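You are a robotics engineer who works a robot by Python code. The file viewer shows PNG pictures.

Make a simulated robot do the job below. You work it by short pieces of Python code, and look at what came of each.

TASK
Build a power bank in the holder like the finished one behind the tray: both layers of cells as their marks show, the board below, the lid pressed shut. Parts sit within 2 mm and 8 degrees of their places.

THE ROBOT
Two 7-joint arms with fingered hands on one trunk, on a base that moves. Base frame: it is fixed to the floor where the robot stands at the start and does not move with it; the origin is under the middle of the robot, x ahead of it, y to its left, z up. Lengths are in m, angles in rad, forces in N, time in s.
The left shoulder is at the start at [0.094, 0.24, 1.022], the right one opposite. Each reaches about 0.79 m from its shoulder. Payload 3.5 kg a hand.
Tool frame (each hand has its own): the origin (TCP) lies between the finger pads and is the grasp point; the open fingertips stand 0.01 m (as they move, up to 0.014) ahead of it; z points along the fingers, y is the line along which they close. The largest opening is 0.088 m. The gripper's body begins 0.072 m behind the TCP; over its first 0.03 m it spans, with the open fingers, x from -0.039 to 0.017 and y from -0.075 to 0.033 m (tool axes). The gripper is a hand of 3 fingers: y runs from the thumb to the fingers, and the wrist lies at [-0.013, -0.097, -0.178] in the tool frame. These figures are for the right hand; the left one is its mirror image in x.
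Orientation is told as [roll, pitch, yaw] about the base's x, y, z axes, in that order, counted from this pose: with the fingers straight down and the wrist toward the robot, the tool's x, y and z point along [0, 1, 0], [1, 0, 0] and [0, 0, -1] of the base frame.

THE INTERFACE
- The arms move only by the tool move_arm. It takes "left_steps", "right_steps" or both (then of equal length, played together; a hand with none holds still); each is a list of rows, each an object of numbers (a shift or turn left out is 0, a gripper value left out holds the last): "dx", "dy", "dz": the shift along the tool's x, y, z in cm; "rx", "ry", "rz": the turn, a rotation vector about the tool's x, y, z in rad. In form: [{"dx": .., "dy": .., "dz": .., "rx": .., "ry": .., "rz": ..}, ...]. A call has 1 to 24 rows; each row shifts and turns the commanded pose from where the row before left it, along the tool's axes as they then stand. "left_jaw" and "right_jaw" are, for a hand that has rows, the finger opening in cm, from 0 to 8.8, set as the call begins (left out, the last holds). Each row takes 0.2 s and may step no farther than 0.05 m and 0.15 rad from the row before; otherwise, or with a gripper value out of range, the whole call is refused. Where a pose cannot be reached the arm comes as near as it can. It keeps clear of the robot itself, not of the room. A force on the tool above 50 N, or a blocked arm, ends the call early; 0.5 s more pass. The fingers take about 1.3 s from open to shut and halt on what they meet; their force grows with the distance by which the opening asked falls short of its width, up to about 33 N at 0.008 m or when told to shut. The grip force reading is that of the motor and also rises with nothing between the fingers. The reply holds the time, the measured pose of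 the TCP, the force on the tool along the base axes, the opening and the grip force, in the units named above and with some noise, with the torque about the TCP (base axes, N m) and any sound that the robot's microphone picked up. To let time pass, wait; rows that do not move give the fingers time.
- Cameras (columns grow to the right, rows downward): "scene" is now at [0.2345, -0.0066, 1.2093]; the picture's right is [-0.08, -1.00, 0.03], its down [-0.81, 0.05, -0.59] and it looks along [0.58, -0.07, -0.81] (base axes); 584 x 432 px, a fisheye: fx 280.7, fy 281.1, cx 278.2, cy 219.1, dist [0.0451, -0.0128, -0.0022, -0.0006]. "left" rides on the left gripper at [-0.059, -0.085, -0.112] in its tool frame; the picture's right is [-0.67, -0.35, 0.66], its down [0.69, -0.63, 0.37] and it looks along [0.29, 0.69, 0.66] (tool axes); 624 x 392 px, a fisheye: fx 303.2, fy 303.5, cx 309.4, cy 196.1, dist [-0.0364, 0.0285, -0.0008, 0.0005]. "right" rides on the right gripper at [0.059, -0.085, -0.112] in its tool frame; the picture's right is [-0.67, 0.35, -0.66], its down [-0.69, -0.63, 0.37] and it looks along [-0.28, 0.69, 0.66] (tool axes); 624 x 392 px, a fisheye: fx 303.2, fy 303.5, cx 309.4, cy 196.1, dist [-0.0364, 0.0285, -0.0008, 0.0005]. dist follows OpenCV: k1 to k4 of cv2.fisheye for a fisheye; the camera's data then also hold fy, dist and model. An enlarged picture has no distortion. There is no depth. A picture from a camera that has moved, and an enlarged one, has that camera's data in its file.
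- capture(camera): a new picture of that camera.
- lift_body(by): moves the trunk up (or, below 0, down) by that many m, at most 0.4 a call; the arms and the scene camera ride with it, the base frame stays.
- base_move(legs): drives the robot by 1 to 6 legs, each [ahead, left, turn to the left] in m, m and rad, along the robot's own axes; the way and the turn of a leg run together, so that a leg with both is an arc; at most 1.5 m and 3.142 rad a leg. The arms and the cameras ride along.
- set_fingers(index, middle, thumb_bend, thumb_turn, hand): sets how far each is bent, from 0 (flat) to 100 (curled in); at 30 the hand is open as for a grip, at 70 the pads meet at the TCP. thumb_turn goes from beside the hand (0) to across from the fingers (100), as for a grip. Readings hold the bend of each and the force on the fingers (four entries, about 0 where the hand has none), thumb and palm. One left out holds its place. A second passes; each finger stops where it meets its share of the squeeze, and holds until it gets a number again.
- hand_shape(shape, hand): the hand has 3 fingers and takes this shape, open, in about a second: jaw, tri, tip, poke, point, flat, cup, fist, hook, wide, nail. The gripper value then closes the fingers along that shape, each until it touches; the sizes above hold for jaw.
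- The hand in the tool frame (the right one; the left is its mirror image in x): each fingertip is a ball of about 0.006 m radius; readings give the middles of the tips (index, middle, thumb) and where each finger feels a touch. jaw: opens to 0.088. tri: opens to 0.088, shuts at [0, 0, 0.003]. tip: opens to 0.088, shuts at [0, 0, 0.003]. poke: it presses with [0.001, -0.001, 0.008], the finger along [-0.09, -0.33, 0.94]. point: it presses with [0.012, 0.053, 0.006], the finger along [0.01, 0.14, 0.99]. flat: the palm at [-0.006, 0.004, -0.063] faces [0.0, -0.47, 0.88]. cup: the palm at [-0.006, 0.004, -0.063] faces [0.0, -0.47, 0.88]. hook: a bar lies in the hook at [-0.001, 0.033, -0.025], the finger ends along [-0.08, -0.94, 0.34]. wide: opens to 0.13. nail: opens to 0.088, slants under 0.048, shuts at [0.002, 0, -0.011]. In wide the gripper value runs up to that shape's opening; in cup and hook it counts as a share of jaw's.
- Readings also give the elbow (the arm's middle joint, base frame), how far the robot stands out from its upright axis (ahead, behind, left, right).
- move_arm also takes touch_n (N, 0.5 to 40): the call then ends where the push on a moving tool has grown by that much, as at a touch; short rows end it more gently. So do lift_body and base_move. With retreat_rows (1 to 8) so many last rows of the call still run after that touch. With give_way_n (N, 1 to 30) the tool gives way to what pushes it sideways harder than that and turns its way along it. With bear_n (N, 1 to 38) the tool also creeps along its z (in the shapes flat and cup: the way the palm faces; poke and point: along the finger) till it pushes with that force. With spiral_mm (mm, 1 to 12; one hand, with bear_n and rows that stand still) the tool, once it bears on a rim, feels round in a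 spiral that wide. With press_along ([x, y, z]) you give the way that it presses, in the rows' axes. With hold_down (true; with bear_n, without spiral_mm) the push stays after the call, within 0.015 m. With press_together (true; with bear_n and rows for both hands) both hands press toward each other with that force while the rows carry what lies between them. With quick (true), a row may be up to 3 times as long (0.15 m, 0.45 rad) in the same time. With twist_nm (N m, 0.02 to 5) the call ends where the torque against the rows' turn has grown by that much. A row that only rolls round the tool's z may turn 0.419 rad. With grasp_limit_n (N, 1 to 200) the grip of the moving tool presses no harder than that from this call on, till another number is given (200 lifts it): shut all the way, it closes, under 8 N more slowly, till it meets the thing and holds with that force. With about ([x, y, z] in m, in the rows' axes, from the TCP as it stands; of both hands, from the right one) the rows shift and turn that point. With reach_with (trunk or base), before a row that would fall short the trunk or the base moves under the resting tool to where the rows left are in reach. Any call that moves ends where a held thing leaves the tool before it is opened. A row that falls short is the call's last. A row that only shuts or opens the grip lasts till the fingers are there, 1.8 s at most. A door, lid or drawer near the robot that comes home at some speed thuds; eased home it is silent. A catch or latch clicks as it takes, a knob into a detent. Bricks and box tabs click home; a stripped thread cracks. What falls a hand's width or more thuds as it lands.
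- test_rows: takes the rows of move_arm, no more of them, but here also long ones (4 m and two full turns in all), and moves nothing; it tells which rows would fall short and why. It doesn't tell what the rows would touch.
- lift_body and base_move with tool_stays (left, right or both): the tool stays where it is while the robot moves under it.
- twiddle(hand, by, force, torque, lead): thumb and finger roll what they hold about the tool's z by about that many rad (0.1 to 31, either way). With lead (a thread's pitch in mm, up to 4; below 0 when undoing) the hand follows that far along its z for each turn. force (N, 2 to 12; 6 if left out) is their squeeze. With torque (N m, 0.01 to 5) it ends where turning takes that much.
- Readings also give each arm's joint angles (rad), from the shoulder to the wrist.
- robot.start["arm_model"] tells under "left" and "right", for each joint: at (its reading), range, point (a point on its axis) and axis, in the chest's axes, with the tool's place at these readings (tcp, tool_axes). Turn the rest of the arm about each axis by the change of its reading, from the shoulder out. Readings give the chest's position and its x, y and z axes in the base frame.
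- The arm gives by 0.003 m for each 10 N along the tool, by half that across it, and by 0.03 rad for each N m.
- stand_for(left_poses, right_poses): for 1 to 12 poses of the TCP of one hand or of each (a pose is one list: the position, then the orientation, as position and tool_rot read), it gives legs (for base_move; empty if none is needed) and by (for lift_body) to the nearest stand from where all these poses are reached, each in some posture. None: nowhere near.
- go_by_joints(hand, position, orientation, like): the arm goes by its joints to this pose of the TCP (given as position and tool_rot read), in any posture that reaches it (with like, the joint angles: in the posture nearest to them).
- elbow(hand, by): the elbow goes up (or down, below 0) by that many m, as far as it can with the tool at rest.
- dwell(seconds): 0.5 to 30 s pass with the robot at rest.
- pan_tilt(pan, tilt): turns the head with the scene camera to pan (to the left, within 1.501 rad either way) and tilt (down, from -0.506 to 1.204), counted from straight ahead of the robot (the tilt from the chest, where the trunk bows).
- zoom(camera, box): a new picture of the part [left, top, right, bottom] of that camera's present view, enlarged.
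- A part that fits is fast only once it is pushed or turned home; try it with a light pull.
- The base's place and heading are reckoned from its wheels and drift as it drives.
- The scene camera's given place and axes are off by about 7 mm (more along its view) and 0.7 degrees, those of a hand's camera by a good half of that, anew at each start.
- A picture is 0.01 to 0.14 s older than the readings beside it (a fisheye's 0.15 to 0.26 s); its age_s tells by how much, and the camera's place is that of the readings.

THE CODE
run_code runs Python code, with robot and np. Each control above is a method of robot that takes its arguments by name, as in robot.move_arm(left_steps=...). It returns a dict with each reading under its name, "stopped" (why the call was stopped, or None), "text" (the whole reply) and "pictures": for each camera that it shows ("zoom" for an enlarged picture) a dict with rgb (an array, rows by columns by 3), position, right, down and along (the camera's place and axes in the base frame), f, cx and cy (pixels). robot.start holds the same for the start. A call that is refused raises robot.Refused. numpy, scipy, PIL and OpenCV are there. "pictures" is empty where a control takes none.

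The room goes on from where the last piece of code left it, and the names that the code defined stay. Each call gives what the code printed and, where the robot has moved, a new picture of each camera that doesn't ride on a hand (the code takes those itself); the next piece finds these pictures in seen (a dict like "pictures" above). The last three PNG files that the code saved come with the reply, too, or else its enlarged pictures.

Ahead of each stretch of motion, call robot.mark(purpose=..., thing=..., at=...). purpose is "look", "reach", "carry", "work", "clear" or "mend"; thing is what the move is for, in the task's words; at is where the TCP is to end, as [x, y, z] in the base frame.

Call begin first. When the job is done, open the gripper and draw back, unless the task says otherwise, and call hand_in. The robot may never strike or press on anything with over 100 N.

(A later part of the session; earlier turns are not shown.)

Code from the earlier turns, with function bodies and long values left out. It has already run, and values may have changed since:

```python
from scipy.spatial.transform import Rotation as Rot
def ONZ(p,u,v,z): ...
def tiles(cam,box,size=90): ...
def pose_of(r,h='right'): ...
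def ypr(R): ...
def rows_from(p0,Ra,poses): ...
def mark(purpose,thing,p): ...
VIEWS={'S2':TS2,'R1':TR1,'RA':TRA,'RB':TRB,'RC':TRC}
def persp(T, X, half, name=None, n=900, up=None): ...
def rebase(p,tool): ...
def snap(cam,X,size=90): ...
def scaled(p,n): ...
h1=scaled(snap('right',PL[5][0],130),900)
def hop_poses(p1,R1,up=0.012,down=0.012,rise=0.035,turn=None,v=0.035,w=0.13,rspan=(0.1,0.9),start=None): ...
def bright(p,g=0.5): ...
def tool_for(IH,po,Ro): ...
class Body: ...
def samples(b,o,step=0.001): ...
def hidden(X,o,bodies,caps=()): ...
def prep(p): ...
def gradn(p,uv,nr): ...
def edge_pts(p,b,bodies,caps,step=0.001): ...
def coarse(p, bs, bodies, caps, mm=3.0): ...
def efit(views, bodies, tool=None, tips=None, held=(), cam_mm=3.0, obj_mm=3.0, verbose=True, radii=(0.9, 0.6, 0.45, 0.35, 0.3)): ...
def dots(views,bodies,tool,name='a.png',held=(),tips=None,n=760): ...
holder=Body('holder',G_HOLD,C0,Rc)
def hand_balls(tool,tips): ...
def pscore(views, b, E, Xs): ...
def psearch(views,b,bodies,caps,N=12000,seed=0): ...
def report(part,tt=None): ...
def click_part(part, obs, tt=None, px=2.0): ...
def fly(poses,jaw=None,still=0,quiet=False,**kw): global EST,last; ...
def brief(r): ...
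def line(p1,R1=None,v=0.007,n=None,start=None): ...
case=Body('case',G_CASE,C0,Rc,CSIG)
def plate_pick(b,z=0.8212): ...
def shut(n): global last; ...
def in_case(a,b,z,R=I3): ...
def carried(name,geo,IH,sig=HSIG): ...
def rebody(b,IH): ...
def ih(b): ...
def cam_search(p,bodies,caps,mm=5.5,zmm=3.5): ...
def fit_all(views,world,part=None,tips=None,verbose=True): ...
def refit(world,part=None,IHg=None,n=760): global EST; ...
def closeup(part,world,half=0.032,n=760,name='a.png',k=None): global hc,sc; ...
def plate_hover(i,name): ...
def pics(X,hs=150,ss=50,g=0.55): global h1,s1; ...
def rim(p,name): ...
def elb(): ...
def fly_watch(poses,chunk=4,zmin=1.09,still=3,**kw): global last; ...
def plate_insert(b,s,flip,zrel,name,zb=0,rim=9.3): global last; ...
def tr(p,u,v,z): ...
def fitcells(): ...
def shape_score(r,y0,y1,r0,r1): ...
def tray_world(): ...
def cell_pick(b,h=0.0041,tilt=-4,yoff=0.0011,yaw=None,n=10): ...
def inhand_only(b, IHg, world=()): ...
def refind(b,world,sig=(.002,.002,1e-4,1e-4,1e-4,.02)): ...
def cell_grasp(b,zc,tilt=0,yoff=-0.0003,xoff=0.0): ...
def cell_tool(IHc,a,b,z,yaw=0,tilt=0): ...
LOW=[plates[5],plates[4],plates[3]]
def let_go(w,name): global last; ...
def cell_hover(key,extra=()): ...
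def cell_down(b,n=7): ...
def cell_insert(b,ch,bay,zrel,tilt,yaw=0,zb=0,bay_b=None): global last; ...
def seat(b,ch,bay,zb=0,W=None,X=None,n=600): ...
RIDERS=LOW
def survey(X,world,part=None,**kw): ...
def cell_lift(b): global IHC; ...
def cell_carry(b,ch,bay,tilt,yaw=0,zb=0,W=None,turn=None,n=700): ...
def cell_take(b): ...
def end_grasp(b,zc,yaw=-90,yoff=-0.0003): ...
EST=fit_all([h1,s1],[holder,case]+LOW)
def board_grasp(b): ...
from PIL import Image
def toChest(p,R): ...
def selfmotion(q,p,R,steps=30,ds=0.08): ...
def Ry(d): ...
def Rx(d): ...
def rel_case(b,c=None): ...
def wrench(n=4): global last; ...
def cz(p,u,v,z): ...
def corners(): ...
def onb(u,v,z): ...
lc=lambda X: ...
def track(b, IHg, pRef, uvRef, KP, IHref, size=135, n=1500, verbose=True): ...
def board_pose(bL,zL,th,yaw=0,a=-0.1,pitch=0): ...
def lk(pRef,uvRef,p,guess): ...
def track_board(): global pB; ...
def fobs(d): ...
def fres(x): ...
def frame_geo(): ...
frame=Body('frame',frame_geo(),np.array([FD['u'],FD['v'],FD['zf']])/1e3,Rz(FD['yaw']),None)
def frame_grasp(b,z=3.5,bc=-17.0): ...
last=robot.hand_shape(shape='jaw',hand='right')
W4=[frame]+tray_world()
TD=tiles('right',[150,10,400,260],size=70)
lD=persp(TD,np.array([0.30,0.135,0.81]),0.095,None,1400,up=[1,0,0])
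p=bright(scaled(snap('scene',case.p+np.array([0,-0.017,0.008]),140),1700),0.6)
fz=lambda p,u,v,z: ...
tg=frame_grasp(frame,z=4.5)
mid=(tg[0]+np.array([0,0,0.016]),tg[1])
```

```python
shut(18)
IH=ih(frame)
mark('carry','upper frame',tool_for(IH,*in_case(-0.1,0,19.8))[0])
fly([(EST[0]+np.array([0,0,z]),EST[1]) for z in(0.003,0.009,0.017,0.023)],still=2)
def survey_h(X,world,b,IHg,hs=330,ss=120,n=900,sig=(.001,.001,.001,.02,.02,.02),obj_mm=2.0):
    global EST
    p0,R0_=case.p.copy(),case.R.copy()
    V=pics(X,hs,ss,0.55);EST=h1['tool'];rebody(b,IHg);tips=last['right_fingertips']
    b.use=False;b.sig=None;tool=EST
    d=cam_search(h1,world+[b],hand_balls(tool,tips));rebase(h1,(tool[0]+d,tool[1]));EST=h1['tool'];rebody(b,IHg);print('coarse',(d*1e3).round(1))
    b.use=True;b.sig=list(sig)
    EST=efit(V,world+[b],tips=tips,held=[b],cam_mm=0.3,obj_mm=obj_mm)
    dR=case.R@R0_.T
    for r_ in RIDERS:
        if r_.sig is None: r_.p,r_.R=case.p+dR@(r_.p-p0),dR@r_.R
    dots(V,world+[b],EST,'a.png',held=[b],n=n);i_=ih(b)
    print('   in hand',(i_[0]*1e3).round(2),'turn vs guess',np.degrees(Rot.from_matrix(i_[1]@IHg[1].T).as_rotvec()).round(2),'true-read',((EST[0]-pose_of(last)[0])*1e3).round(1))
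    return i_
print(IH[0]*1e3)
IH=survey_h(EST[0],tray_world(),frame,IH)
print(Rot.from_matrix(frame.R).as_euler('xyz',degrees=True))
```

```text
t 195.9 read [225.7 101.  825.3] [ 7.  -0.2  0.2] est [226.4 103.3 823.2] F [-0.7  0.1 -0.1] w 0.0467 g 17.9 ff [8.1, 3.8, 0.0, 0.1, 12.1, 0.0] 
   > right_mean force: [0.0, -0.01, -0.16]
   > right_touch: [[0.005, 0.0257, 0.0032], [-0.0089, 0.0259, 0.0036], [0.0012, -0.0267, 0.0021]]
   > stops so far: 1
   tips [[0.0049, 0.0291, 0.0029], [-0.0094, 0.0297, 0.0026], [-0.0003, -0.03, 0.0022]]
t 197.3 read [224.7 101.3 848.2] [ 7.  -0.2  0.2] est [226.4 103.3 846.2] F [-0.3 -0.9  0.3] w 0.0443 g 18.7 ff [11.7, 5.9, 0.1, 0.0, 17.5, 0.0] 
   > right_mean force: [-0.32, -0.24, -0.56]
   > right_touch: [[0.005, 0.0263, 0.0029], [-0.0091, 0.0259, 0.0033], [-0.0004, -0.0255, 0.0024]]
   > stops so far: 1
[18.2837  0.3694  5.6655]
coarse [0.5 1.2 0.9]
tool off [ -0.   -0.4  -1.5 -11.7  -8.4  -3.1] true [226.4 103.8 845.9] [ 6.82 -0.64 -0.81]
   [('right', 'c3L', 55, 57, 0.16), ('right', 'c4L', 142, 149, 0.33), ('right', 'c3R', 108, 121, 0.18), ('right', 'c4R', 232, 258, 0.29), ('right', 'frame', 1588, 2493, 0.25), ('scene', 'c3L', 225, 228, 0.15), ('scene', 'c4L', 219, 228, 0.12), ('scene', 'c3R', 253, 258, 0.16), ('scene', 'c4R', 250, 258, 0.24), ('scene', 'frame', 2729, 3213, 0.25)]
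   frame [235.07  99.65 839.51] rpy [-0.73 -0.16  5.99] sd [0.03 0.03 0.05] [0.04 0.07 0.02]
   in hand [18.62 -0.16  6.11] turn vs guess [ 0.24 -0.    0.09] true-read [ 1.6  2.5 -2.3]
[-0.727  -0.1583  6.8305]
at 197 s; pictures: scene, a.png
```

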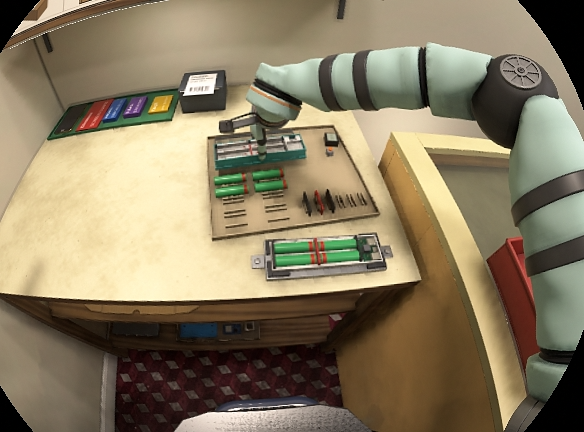

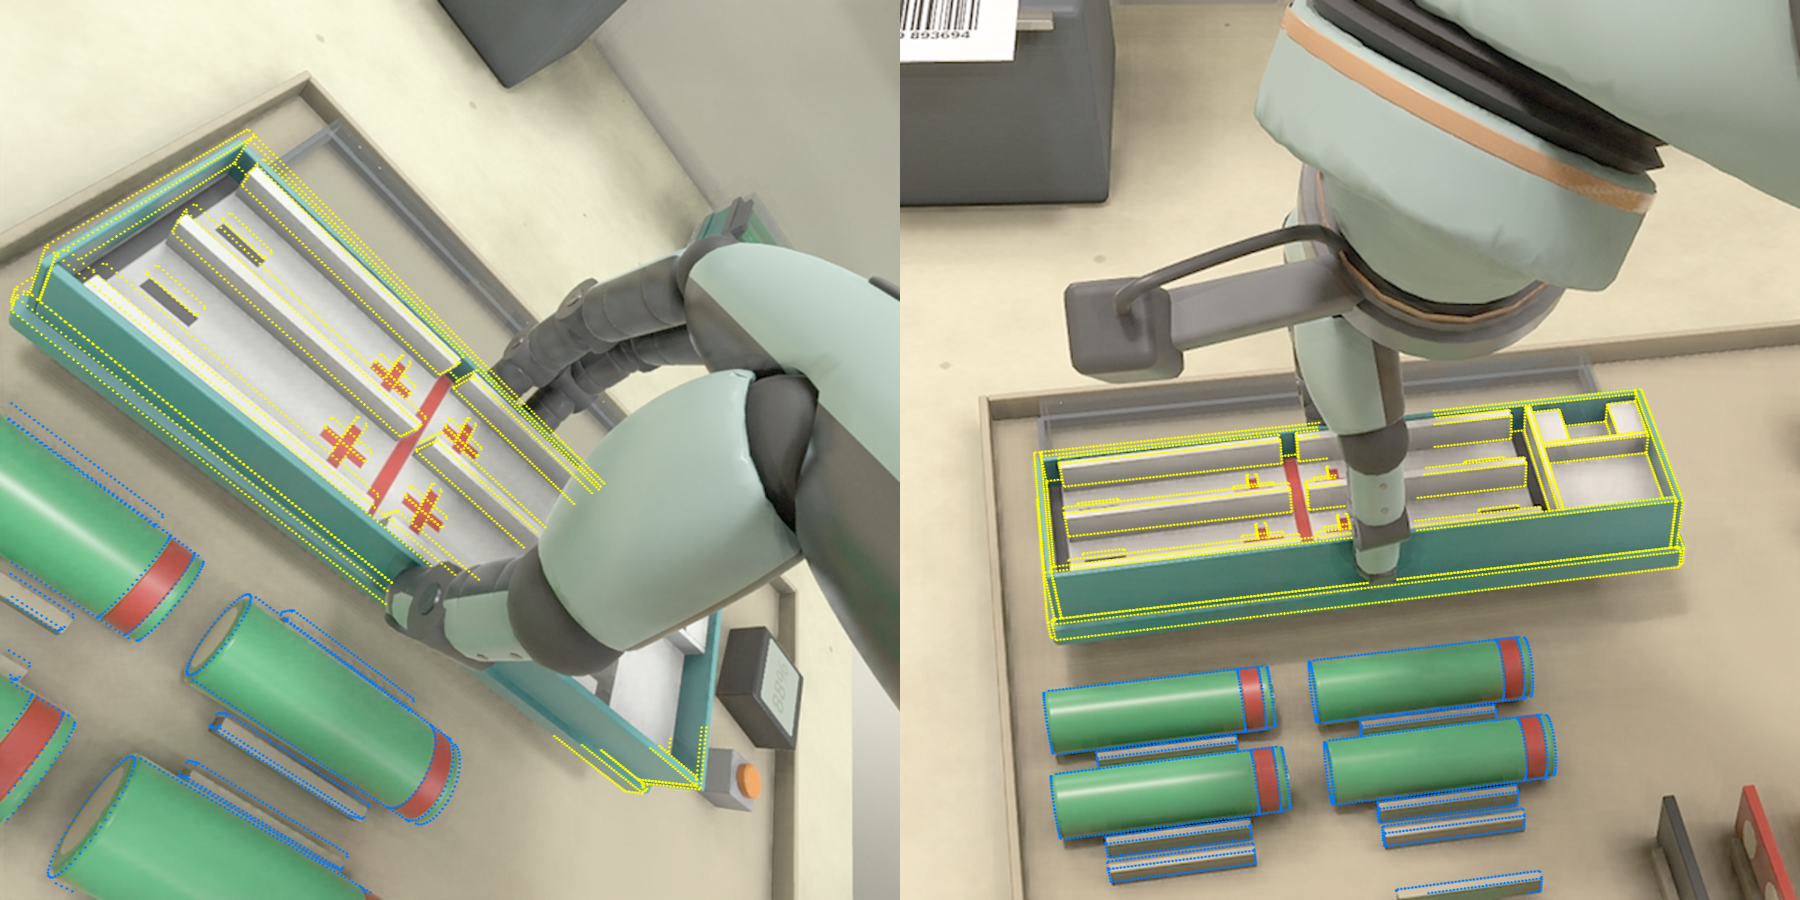

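```python
def survey_h(X,world,b,IHg,hs=330,ss=120,n=900,sig=(.001,.001,.001,.02,.02,.02),search=True):
    global EST
    p0,R0_=case.p.copy(),case.R.copy()
    V=pics(X,hs,ss,0.55);EST=h1['tool'];rebody(b,IHg);tips=last['right_fingertips']
    b.use=False;b.sig=None;tool=EST
    d=cam_search(h1,world+[b],hand_balls(tool,tips));rebase(h1,(tool[0]+d,tool[1]));EST=h1['tool'];rebody(b,IHg);print('coarse',(d*1e3).round(1))
    EST=efit(V,world+[b],tips=tips,cam_mm=0.3,verbose=False);rebody(b,IHg);rebase(h1,EST)
    b.use=True;b.sig=list(sig)
    if search:
        res=[psearch(V,b,world+[b],hand_balls(EST,tips),5000,seed=k) for k in range(2)];x,s=max(res,key=lambda t:t[1]);print('   scores',[round(float(t[1]),2) for t in res])
        b.p=b.p+x[:3];b.R=Rot.from_rotvec(x[3:]).as_matrix()@b.R
    EST=efit(V,world+[b],tips=tips,held=[b],cam_mm=0.3,obj_mm=0.3,radii=(0.5,0.4,0.3,0.25,0.25))
    dR=case.R@R0_.T
    for r_ in RIDERS:
        if r_.sig is None: r_.p,r_.R=case.p+dR@(r_.p-p0),dR@r_.R
    dots(V,world+[b],EST,'a.png',held=[b],n=n);i_=ih(b)
    print('   in hand',(i_[0]*1e3).round(2),'turn vs guess',np.degrees(Rot.from_matrix(i_[1]@IHg[1].T).as_rotvec()).round(2),'true-read',((EST[0]-pose_of(last)[0])*1e3).round(1))
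    return i_
IH=survey_h(EST[0],tray_world(),frame,IH)
print(Rot.from_matrix(frame.R).as_euler('xyz',degrees=True))
```

```text
coarse [0.3 1.2 1.3]
   scores [2.22, 2.22]
tool off [ 0.1 -0.2 -0.5  2.7  2.5 -0.1] true [226.4 104.  846.8] [ 6.91 -0.47 -0.21]
   [('right', 'c3L', 60, 61, 0.12), ('right', 'c4L', 149, 152, 0.16), ('right', 'c3R', 107, 122, 0.18), ('right', 'c4R', 237, 258, 0.23), ('right', 'frame', 2388, 2556, 0.12), ('scene', 'c3L', 225, 228, 0.15), ('scene', 'c4L', 217, 228, 0.12), ('scene', 'c3R', 252, 258, 0.16), ('scene', 'c4R', 251, 258, 0.2), ('scene', 'frame', 3126, 3241, 0.13)]
   frame [234.3   99.37 839.18] rpy [-0.95 -0.48  6.63] sd [0.02 0.02 0.04] [0.04 0.05 0.02]
   in hand [18.18 -0.94  7.57] turn vs guess [-0.5  -0.81 -0.54] true-read [ 1.6  2.7 -1.4]
[-0.9469 -0.4842  7.4657]
at 197 s; pictures: a.png
```

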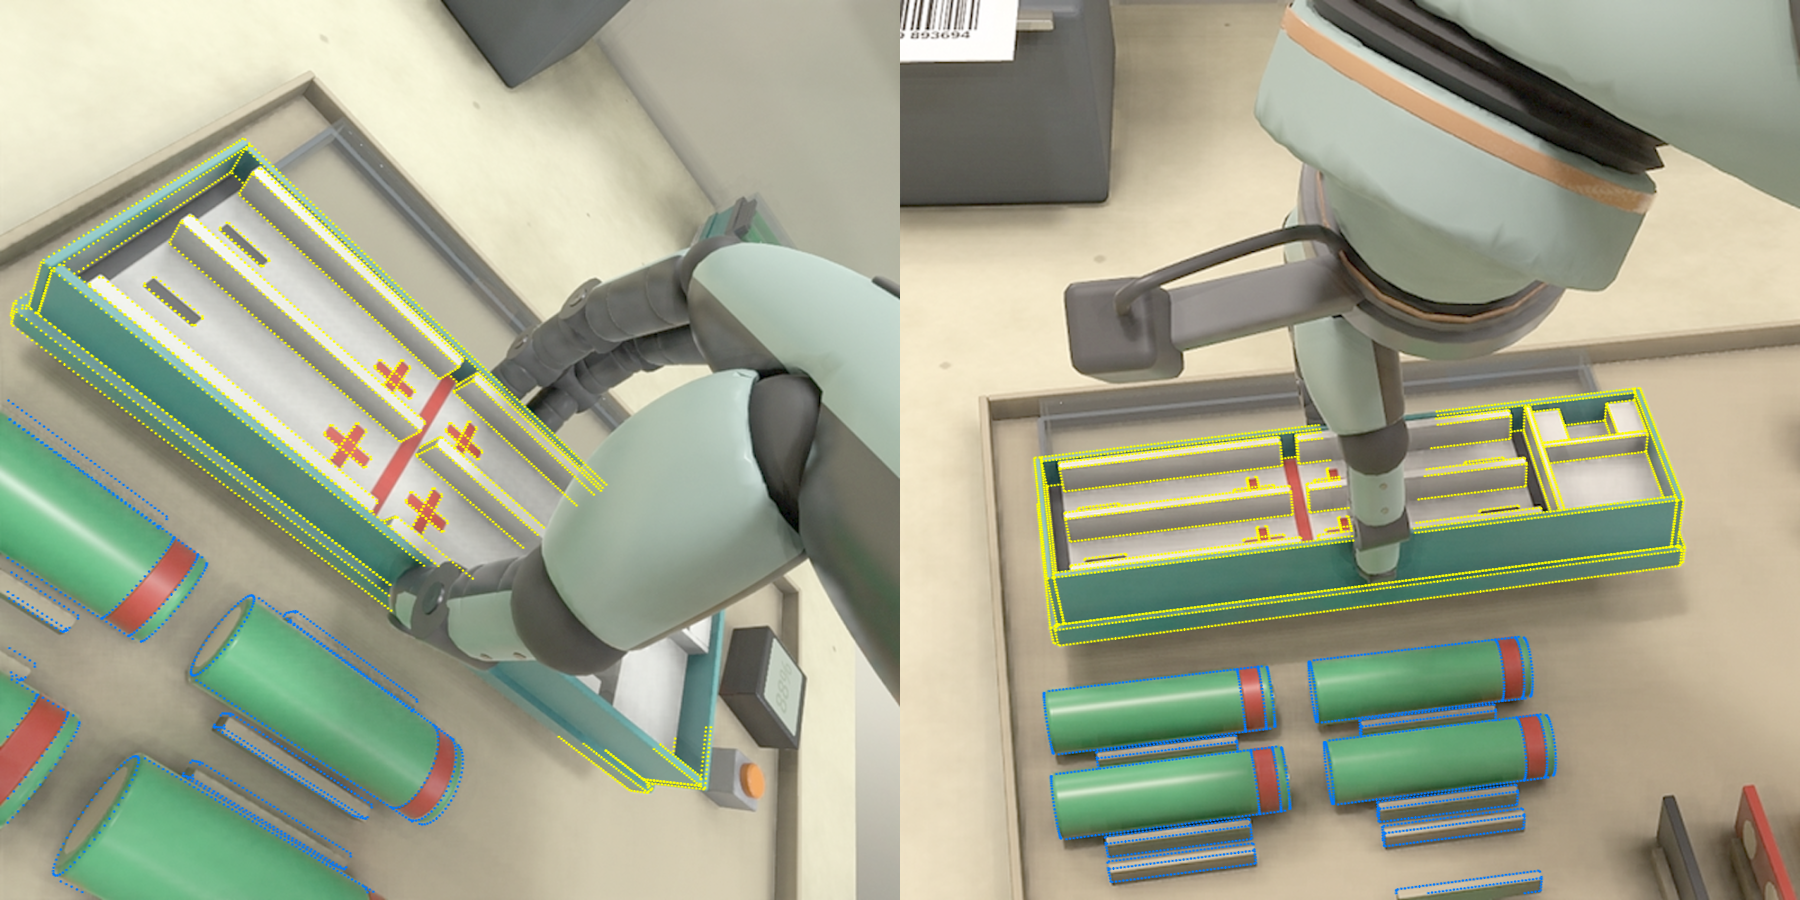

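```python
WL=[holder,case]+LOW
def scene_case(W=None,size=130):
    W=WL if W is None else W
    p=bright(scaled(snap('scene',case.p+np.array([0,-0.017,0.005]),size),1500),0.55);p0,R0_=case.p.copy(),case.R.copy()
    efit([p],W,tool=EST);dR=case.R@R0_.T
    for r_ in RIDERS:
        if r_.sig is None: r_.p,r_.R=case.p+dR@(r_.p-p0),dR@r_.R
    return p
print(case.sig);p=scene_case()
hv=tool_for(IH,*in_case(-0.1,0,37.5));print(hv[0]*1e3,ypr(hv[1]))
ps=hop_poses(*hv,up=0.008,down=0.008,rise=0.010,v=0.028,start=EST)
r=robot.test_rows(right_steps=rows_from(*EST,ps));print(len(ps),r['text'][:200])
fly(ps,still=3);print(last['right_joint angles'],elb())
case.sig=[.0002,.0002,1e-5,1e-5,1e-5,.002]
IH=survey_h(in_case(0,-10,15)[0],WL,frame,IH,hs=340,ss=140,n=1000);rel_case(frame)
```

```text
[0.0006, 0.0006, 1e-05, 1e-05, 1e-05, 0.004]
tool off None true [226.4 104.  846.8] [ 6.91 -0.47 -0.21]
   [('scene', 'holder', 611, 635, 0.18), ('scene', 'case', 1992, 2118, 0.18)]
   case [ -0.28   0.25 812.46] rpy [-0.   -0.    0.17] sd [0.04 0.04 0.01] [0.   0.   0.03]
[ -8.775    1.0885 857.2934] [0.4603 0.0222 0.7352]
13 every row is in reach
right fingertips at the last pose, as now bent (base frame): [[0.667, 0.281, 0.855], [0.676, 0.27, 0.855], [0.622, 0.243, 0.856]]
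t 200.7 read [ -9.7  -1.6 859. ] [0.6 0.3 0.9] est [ -8.8   1.1 857.3] F [-0.2 -0.6  0. ] w 0.0439 g 18.0 ff [11.5, 5.9, 0.0, 0.1, 17.4, 0.0] 
   > right_mean force: [0.09, 0.16, -0.71]
   > right_touch: [[0.0052, 0.0261, 0.0033], [-0.0093, 0.0256, 0.0034], [0.0001, -0.0256, 0.0028]]
   > stops so far: 1
[2.443, 1.08, -2.122, 2.482, -2.517, 1.267, -1.414] [-0.1182 -0.2484  1.2147]
coarse [-1.8 -2.8  1.2]
   scores [2.03, 2.03]
tool off [ 0.5 -0.4 -0.   4.8 11.7  1.3] true [-10.4  -2.8 858.2] [0.36 0.09 0.86]
   [('right', 'holder', 309, 316, 0.22), ('right', 'case', 450, 475, 0.13), ('right', 'frame', 2348, 2502, 0.13), ('scene', 'holder', 432, 501, 0.18), ('scene', 'case', 939, 1190, 0.15), ('scene', 'frame', 2012, 2419, 0.11)]
   case [ -0.1   -0.04 812.46] rpy [-0.   -0.    0.01] sd [0.03 0.04 0.01] [0.   0.   0.03]
   frame [ -2.27  -3.54 851.02] rpy [-0.28  0.25  0.1 ] sd [0.02 0.02 0.04] [0.04 0.05 0.02]
   in hand [18.21 -1.13  7.42] turn vs guess [ 0.18 -0.4  -0.03] true-read [-0.7 -1.2 -0.8]
   frame in case [-2.17 -3.51 38.57] rpy [-0.28  0.25  0.1 ]
at 201 s; pictures: scene, a.png
```

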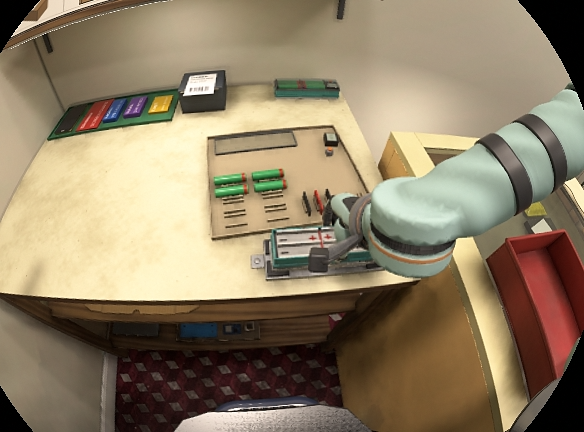

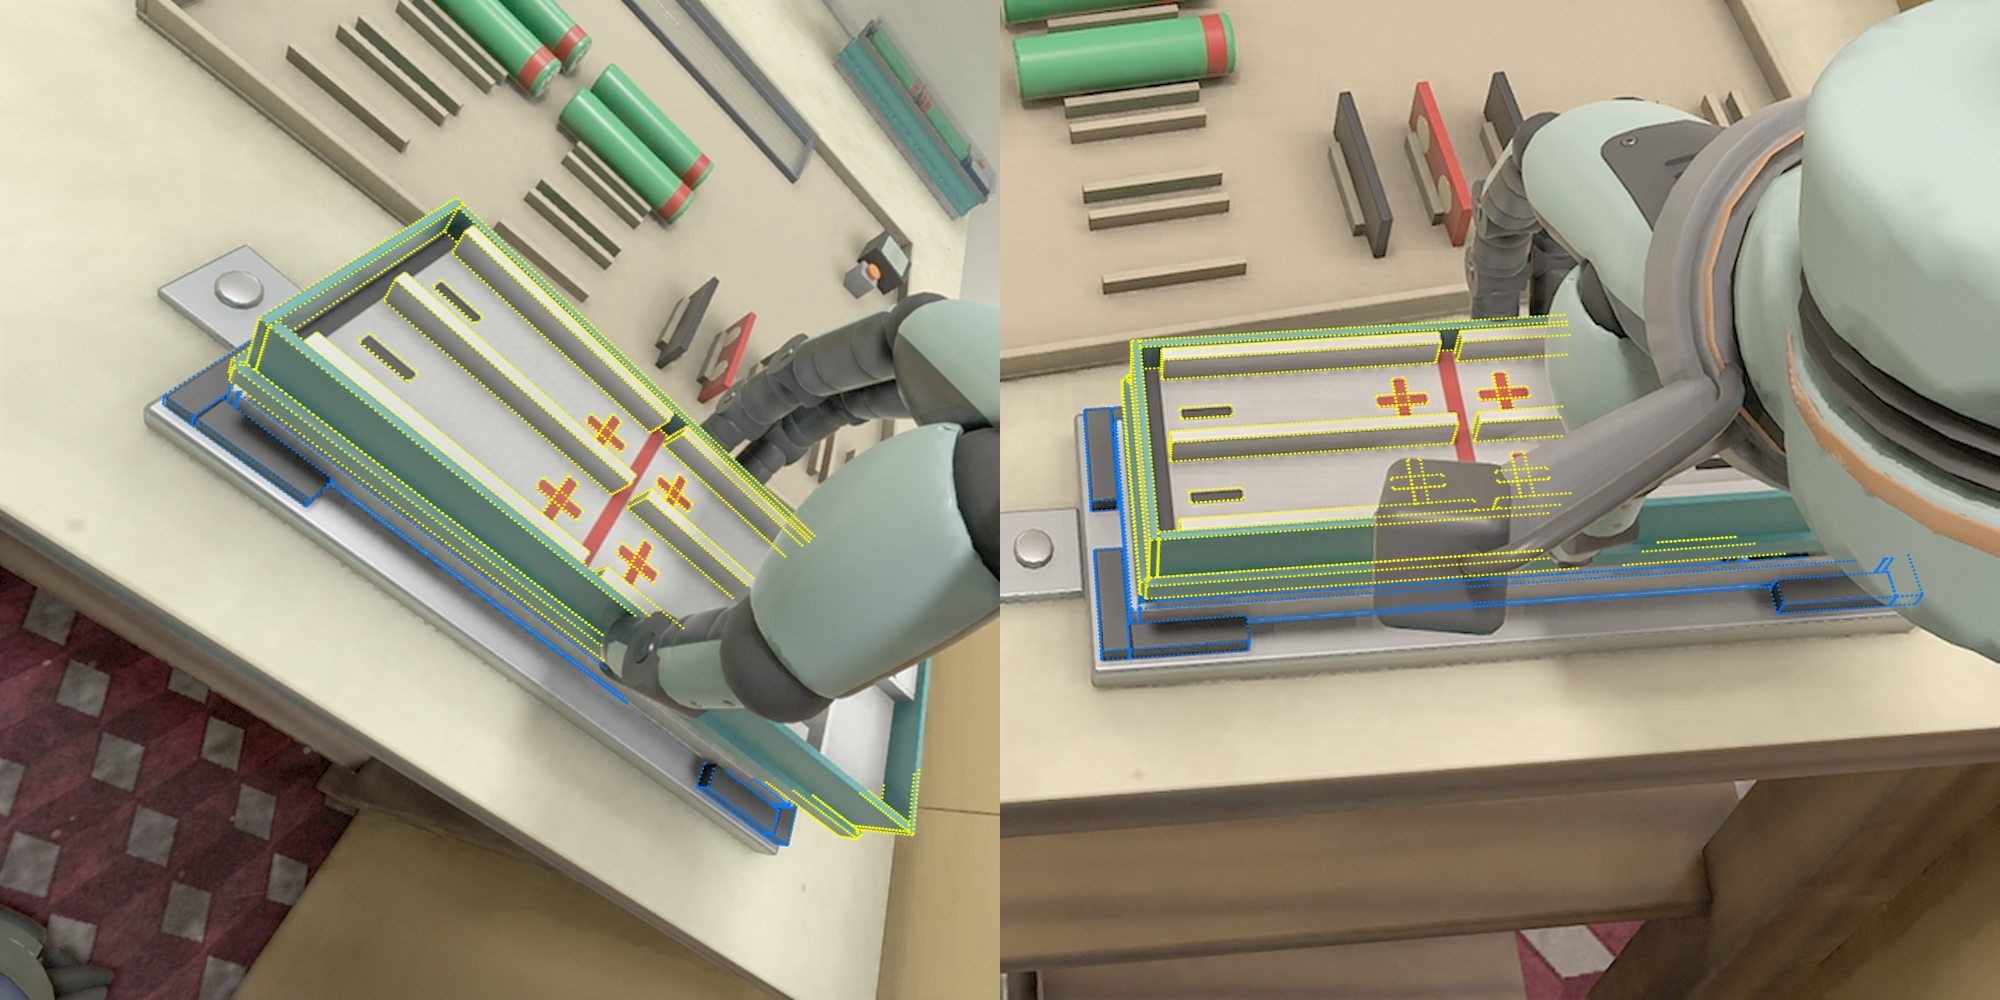

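```python
t1=tool_for(IH,*in_case(-0.1,0,35.0));t2=tool_for(IH,*in_case(-0.1,0,30.5))
fly(line(*t1,n=2)+line(*t2,n=2,start=t1),still=3,touch_n=2.5);print(last['right_joint angles'])
IH=survey_h(in_case(0,-10,12)[0],WL,frame,IH,hs=340,ss=130,n=1000,sig=(.0005,.0005,.0005,.008,.008,.008));rel_case(frame)
```

```text
t 202.2 read [ -9.   -0.2 850.3] [0.6 0.3 0.9] est [ -8.5   0.7 850. ] F [ 0.4  1.1 -0.5] w 0.0439 g 17.6 ff [11.5, 5.9, 0.0, 0.1, 17.4, 0.0] 
   > right_mean force: [-0.25, -0.04, -0.46]
   > right_touch: [[0.0049, 0.0257, 0.0026], [-0.0082, 0.0258, 0.0032], [0.0004, -0.0256, 0.0035]]
   > stops so far: 1
[2.417, 1.054, -2.122, 2.47, -2.546, 1.271, -1.391]
coarse [ 0.5 -0.1  1.2]
   scores [1.99, 1.99]
tool off [ 0.2 -0.1 -0.9 -5.2  1.2 -0.4] true [ -8.    0.7 849.8] [ 0.18 -0.32  0.81]
   [('right', 'holder', 288, 318, 0.22), ('right', 'case', 424, 466, 0.43), ('right', 'frame', 2315, 2503, 0.14), ('scene', 'holder', 309, 410, 0.13), ('scene', 'case', 437, 569, 0.11), ('scene', 'frame', 1947, 2367, 0.13)]
   case [ -0.06   0.14 812.46] rpy [-0.   -0.    0.05] sd [0.04 0.08 0.01] [0.   0.   0.03]
   frame [  0.22   0.   842.78] rpy [-0.21  0.09 -0.  ] sd [0.02 0.02 0.04] [0.04 0.05 0.02]
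   in hand [18.28 -1.27  7.28] turn vs guess [ 0.25  0.11 -0.07] true-read [ 1.   0.9 -0.5]
   frame in case [ 0.28 -0.15 30.33] rpy [-0.21  0.09 -0.05]
at 202 s; pictures: scene, a.png
```

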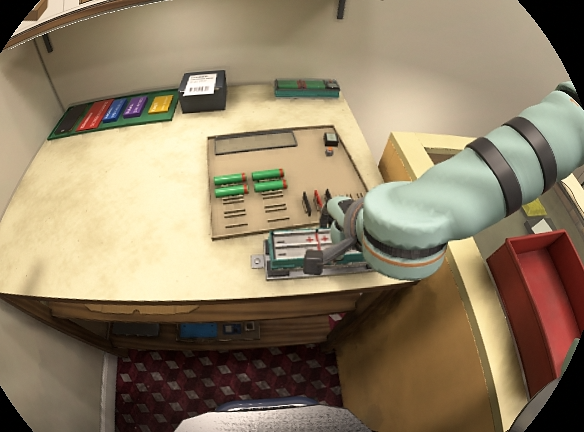

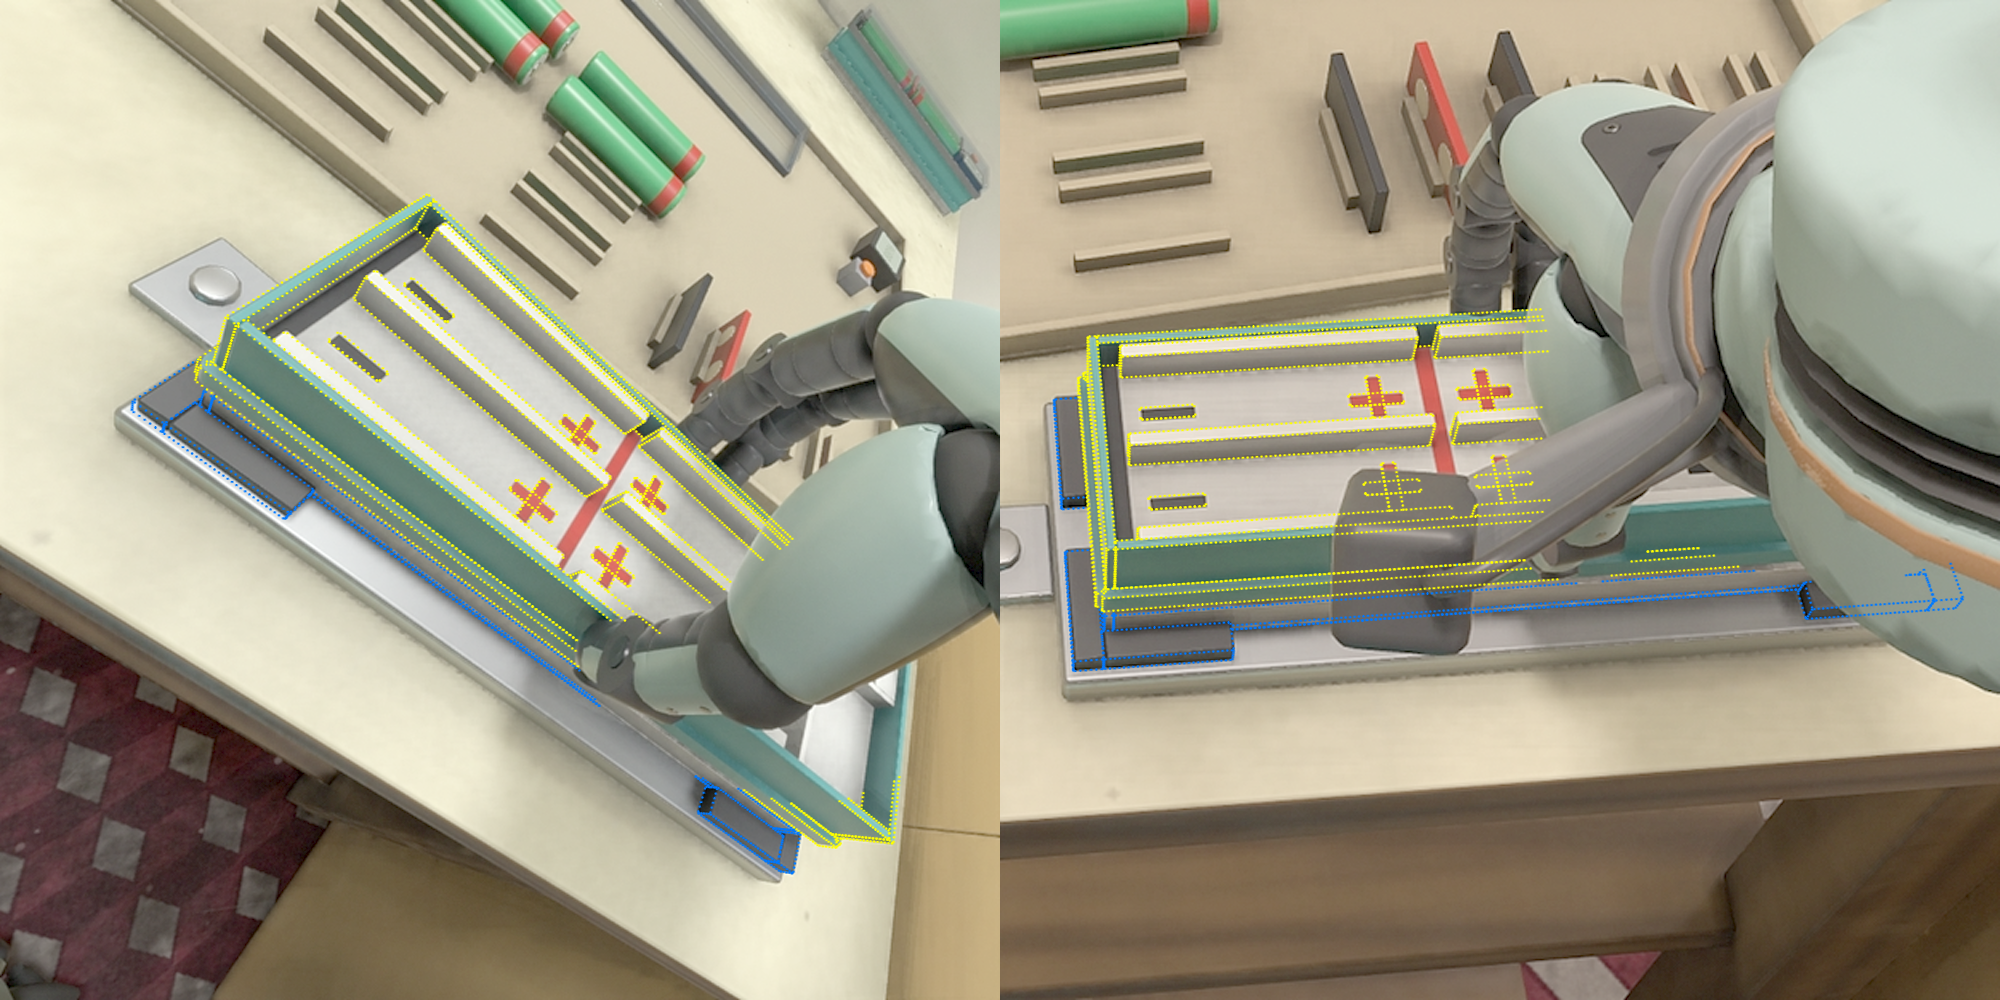

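```python
t1=tool_for(IH,*in_case(-0.25,0,28.8));t2=tool_for(IH,*in_case(-0.2,0,18.8))
fly(line(*t1,n=2)+line(*t2,n=9,start=t1),still=2,touch_n=2.5);print(last['right_joint angles'])
IH=survey_h(in_case(0,-10,12)[0],WL,frame,IH,hs=340,ss=130,n=1000,sig=(.0005,.0005,.001,.015,.015,.008));rel_case(frame)
```

```text
t 203.9 read [ -7.3   1.4 850.9] [ 0.5 -0.2  1.4] est [ -6.3   2.3 850.4] F [ 0.4 -0.1  0.9] w 0.0439 g 18.0 ff [12.0, 6.0, 0.0, 0.0, 17.8, 0.1] STOP stopped in row 6 (right hand): the force on the tool changed by as much as was asked; the 
   > right_touch: [[0.0053, 0.0265, 0.0032], [-0.0089, 0.026, 0.003], [-0.0005, -0.0261, 0.003]]
   > stops so far: 1
[2.41, 1.056, -2.122, 2.477, -2.571, 1.276, -1.377]
coarse [-0.5 -1.7 -0.7]
   scores [1.78, 1.78]
tool off [ 0.4  0.3 -0.6 -3.1  8.8 -0.9] true [ -6.4   0.8 848. ] [ 0.16 -0.18  1.3 ]
   [('right', 'holder', 259, 325, 0.27), ('right', 'case', 454, 587, 0.32), ('right', 'frame', 2356, 2503, 0.14), ('scene', 'holder', 310, 442, 0.14), ('scene', 'case', 528, 802, 0.12), ('scene', 'frame', 1619, 2387, 0.23)]
   case [  0.18   0.27 812.46] rpy [-0.   -0.    0.18] sd [0.04 0.08 0.01] [0.   0.   0.03]
   frame [  1.91   0.11 841.14] rpy [ 0.    0.24 -0.18] sd [0.02 0.02 0.04] [0.04 0.05 0.02]
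   in hand [18.24 -1.11  7.28] turn vs guess [ 0.02 -0.27  0.17] true-read [ 0.9 -0.5 -2.9]
   frame in case [ 1.73 -0.17 28.68] rpy [ 0.    0.24 -0.36]
at 204 s; pictures: scene, a.png
```

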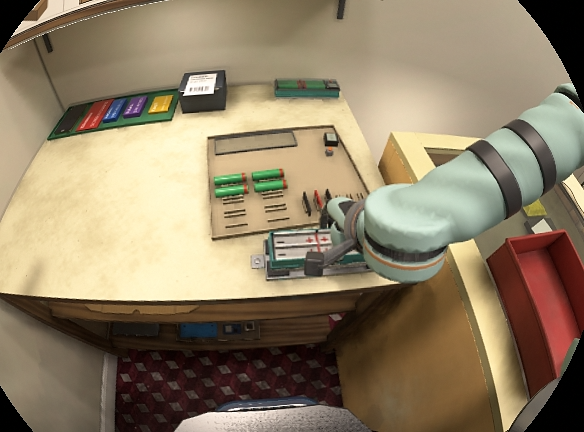

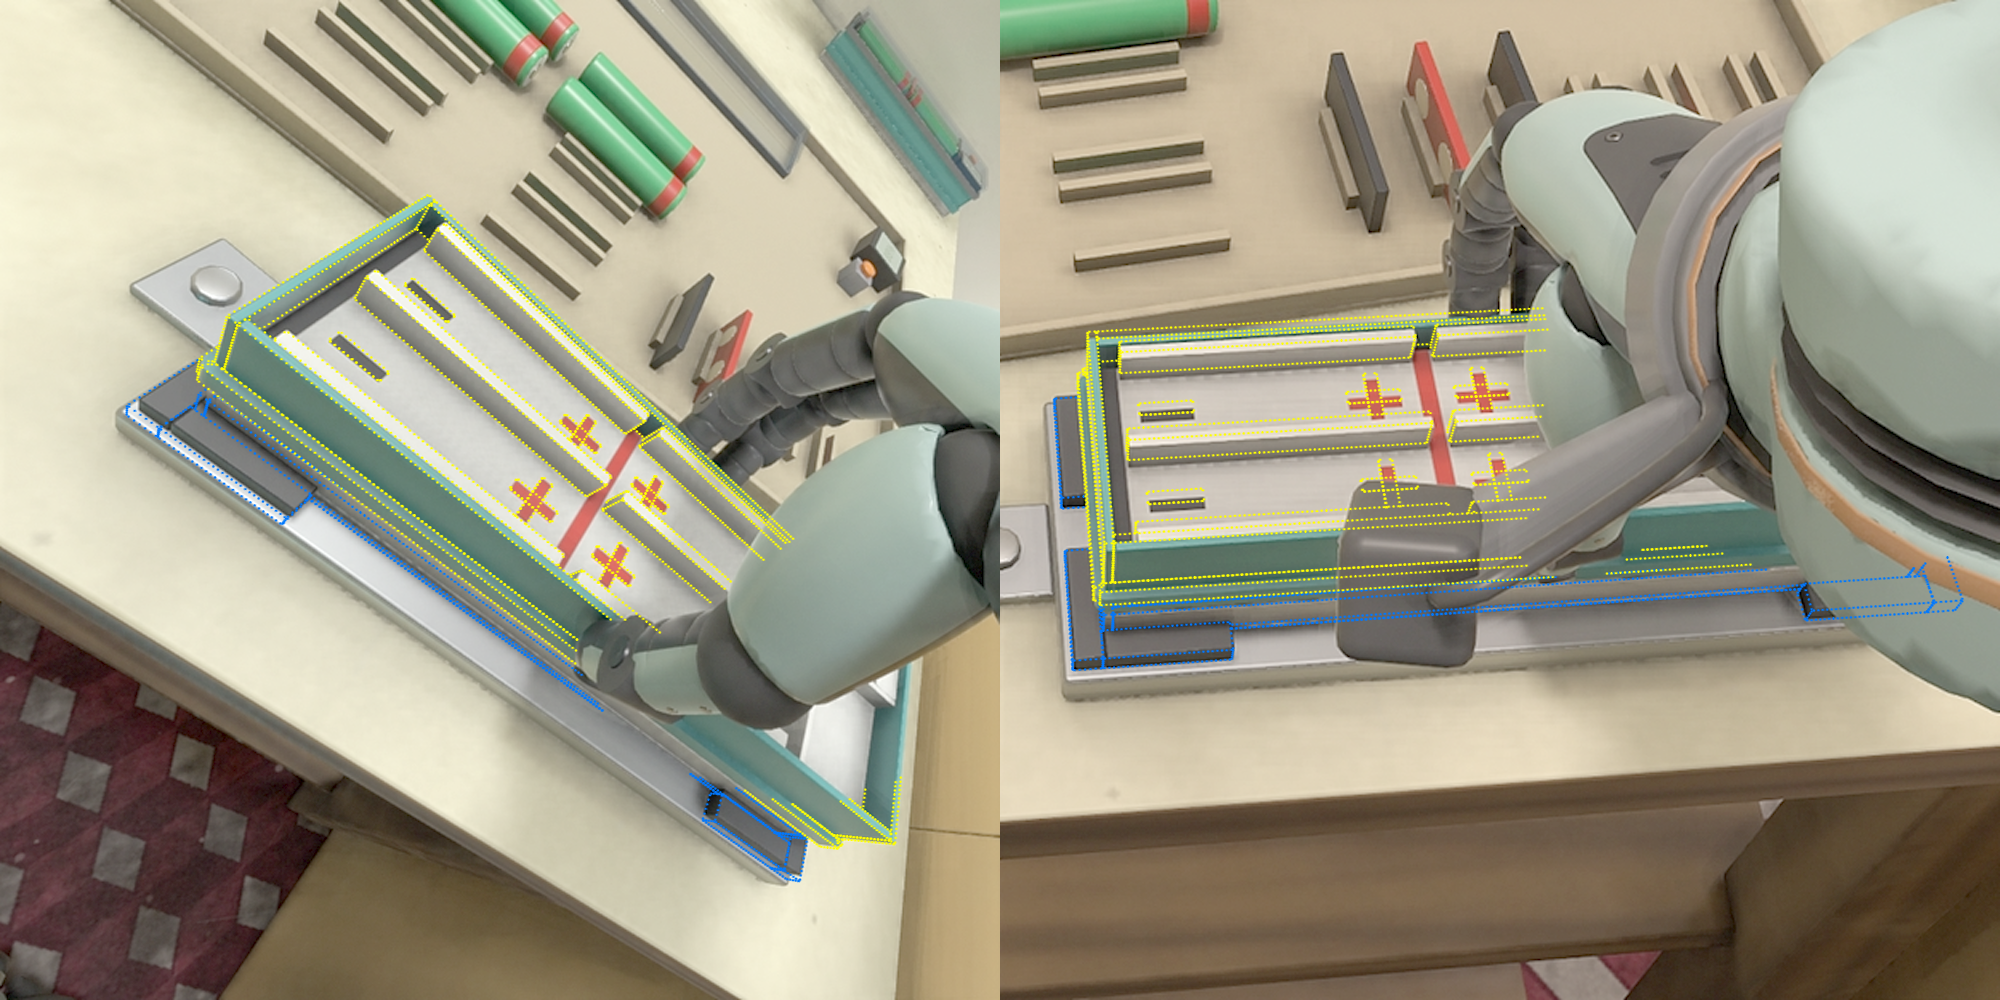

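```python
hA=persp(VIEWS['RA'],holder.p+np.array([0,-0.017,-0.004]),0.135,None,1900,up=[1,0,0]);hS=persp(VIEWS['S2'],holder.p+np.array([0,-0.017,-0.004]),0.135,None,1900,up=[1,0,0])
Image.fromarray(np.concatenate([bright(hA,0.7)['rgb'][500:1400],bright(hS,0.7)['rgb'][500:1400]],0)).save('b.png')
```

```text
at 204 s; pictures: b.png
```

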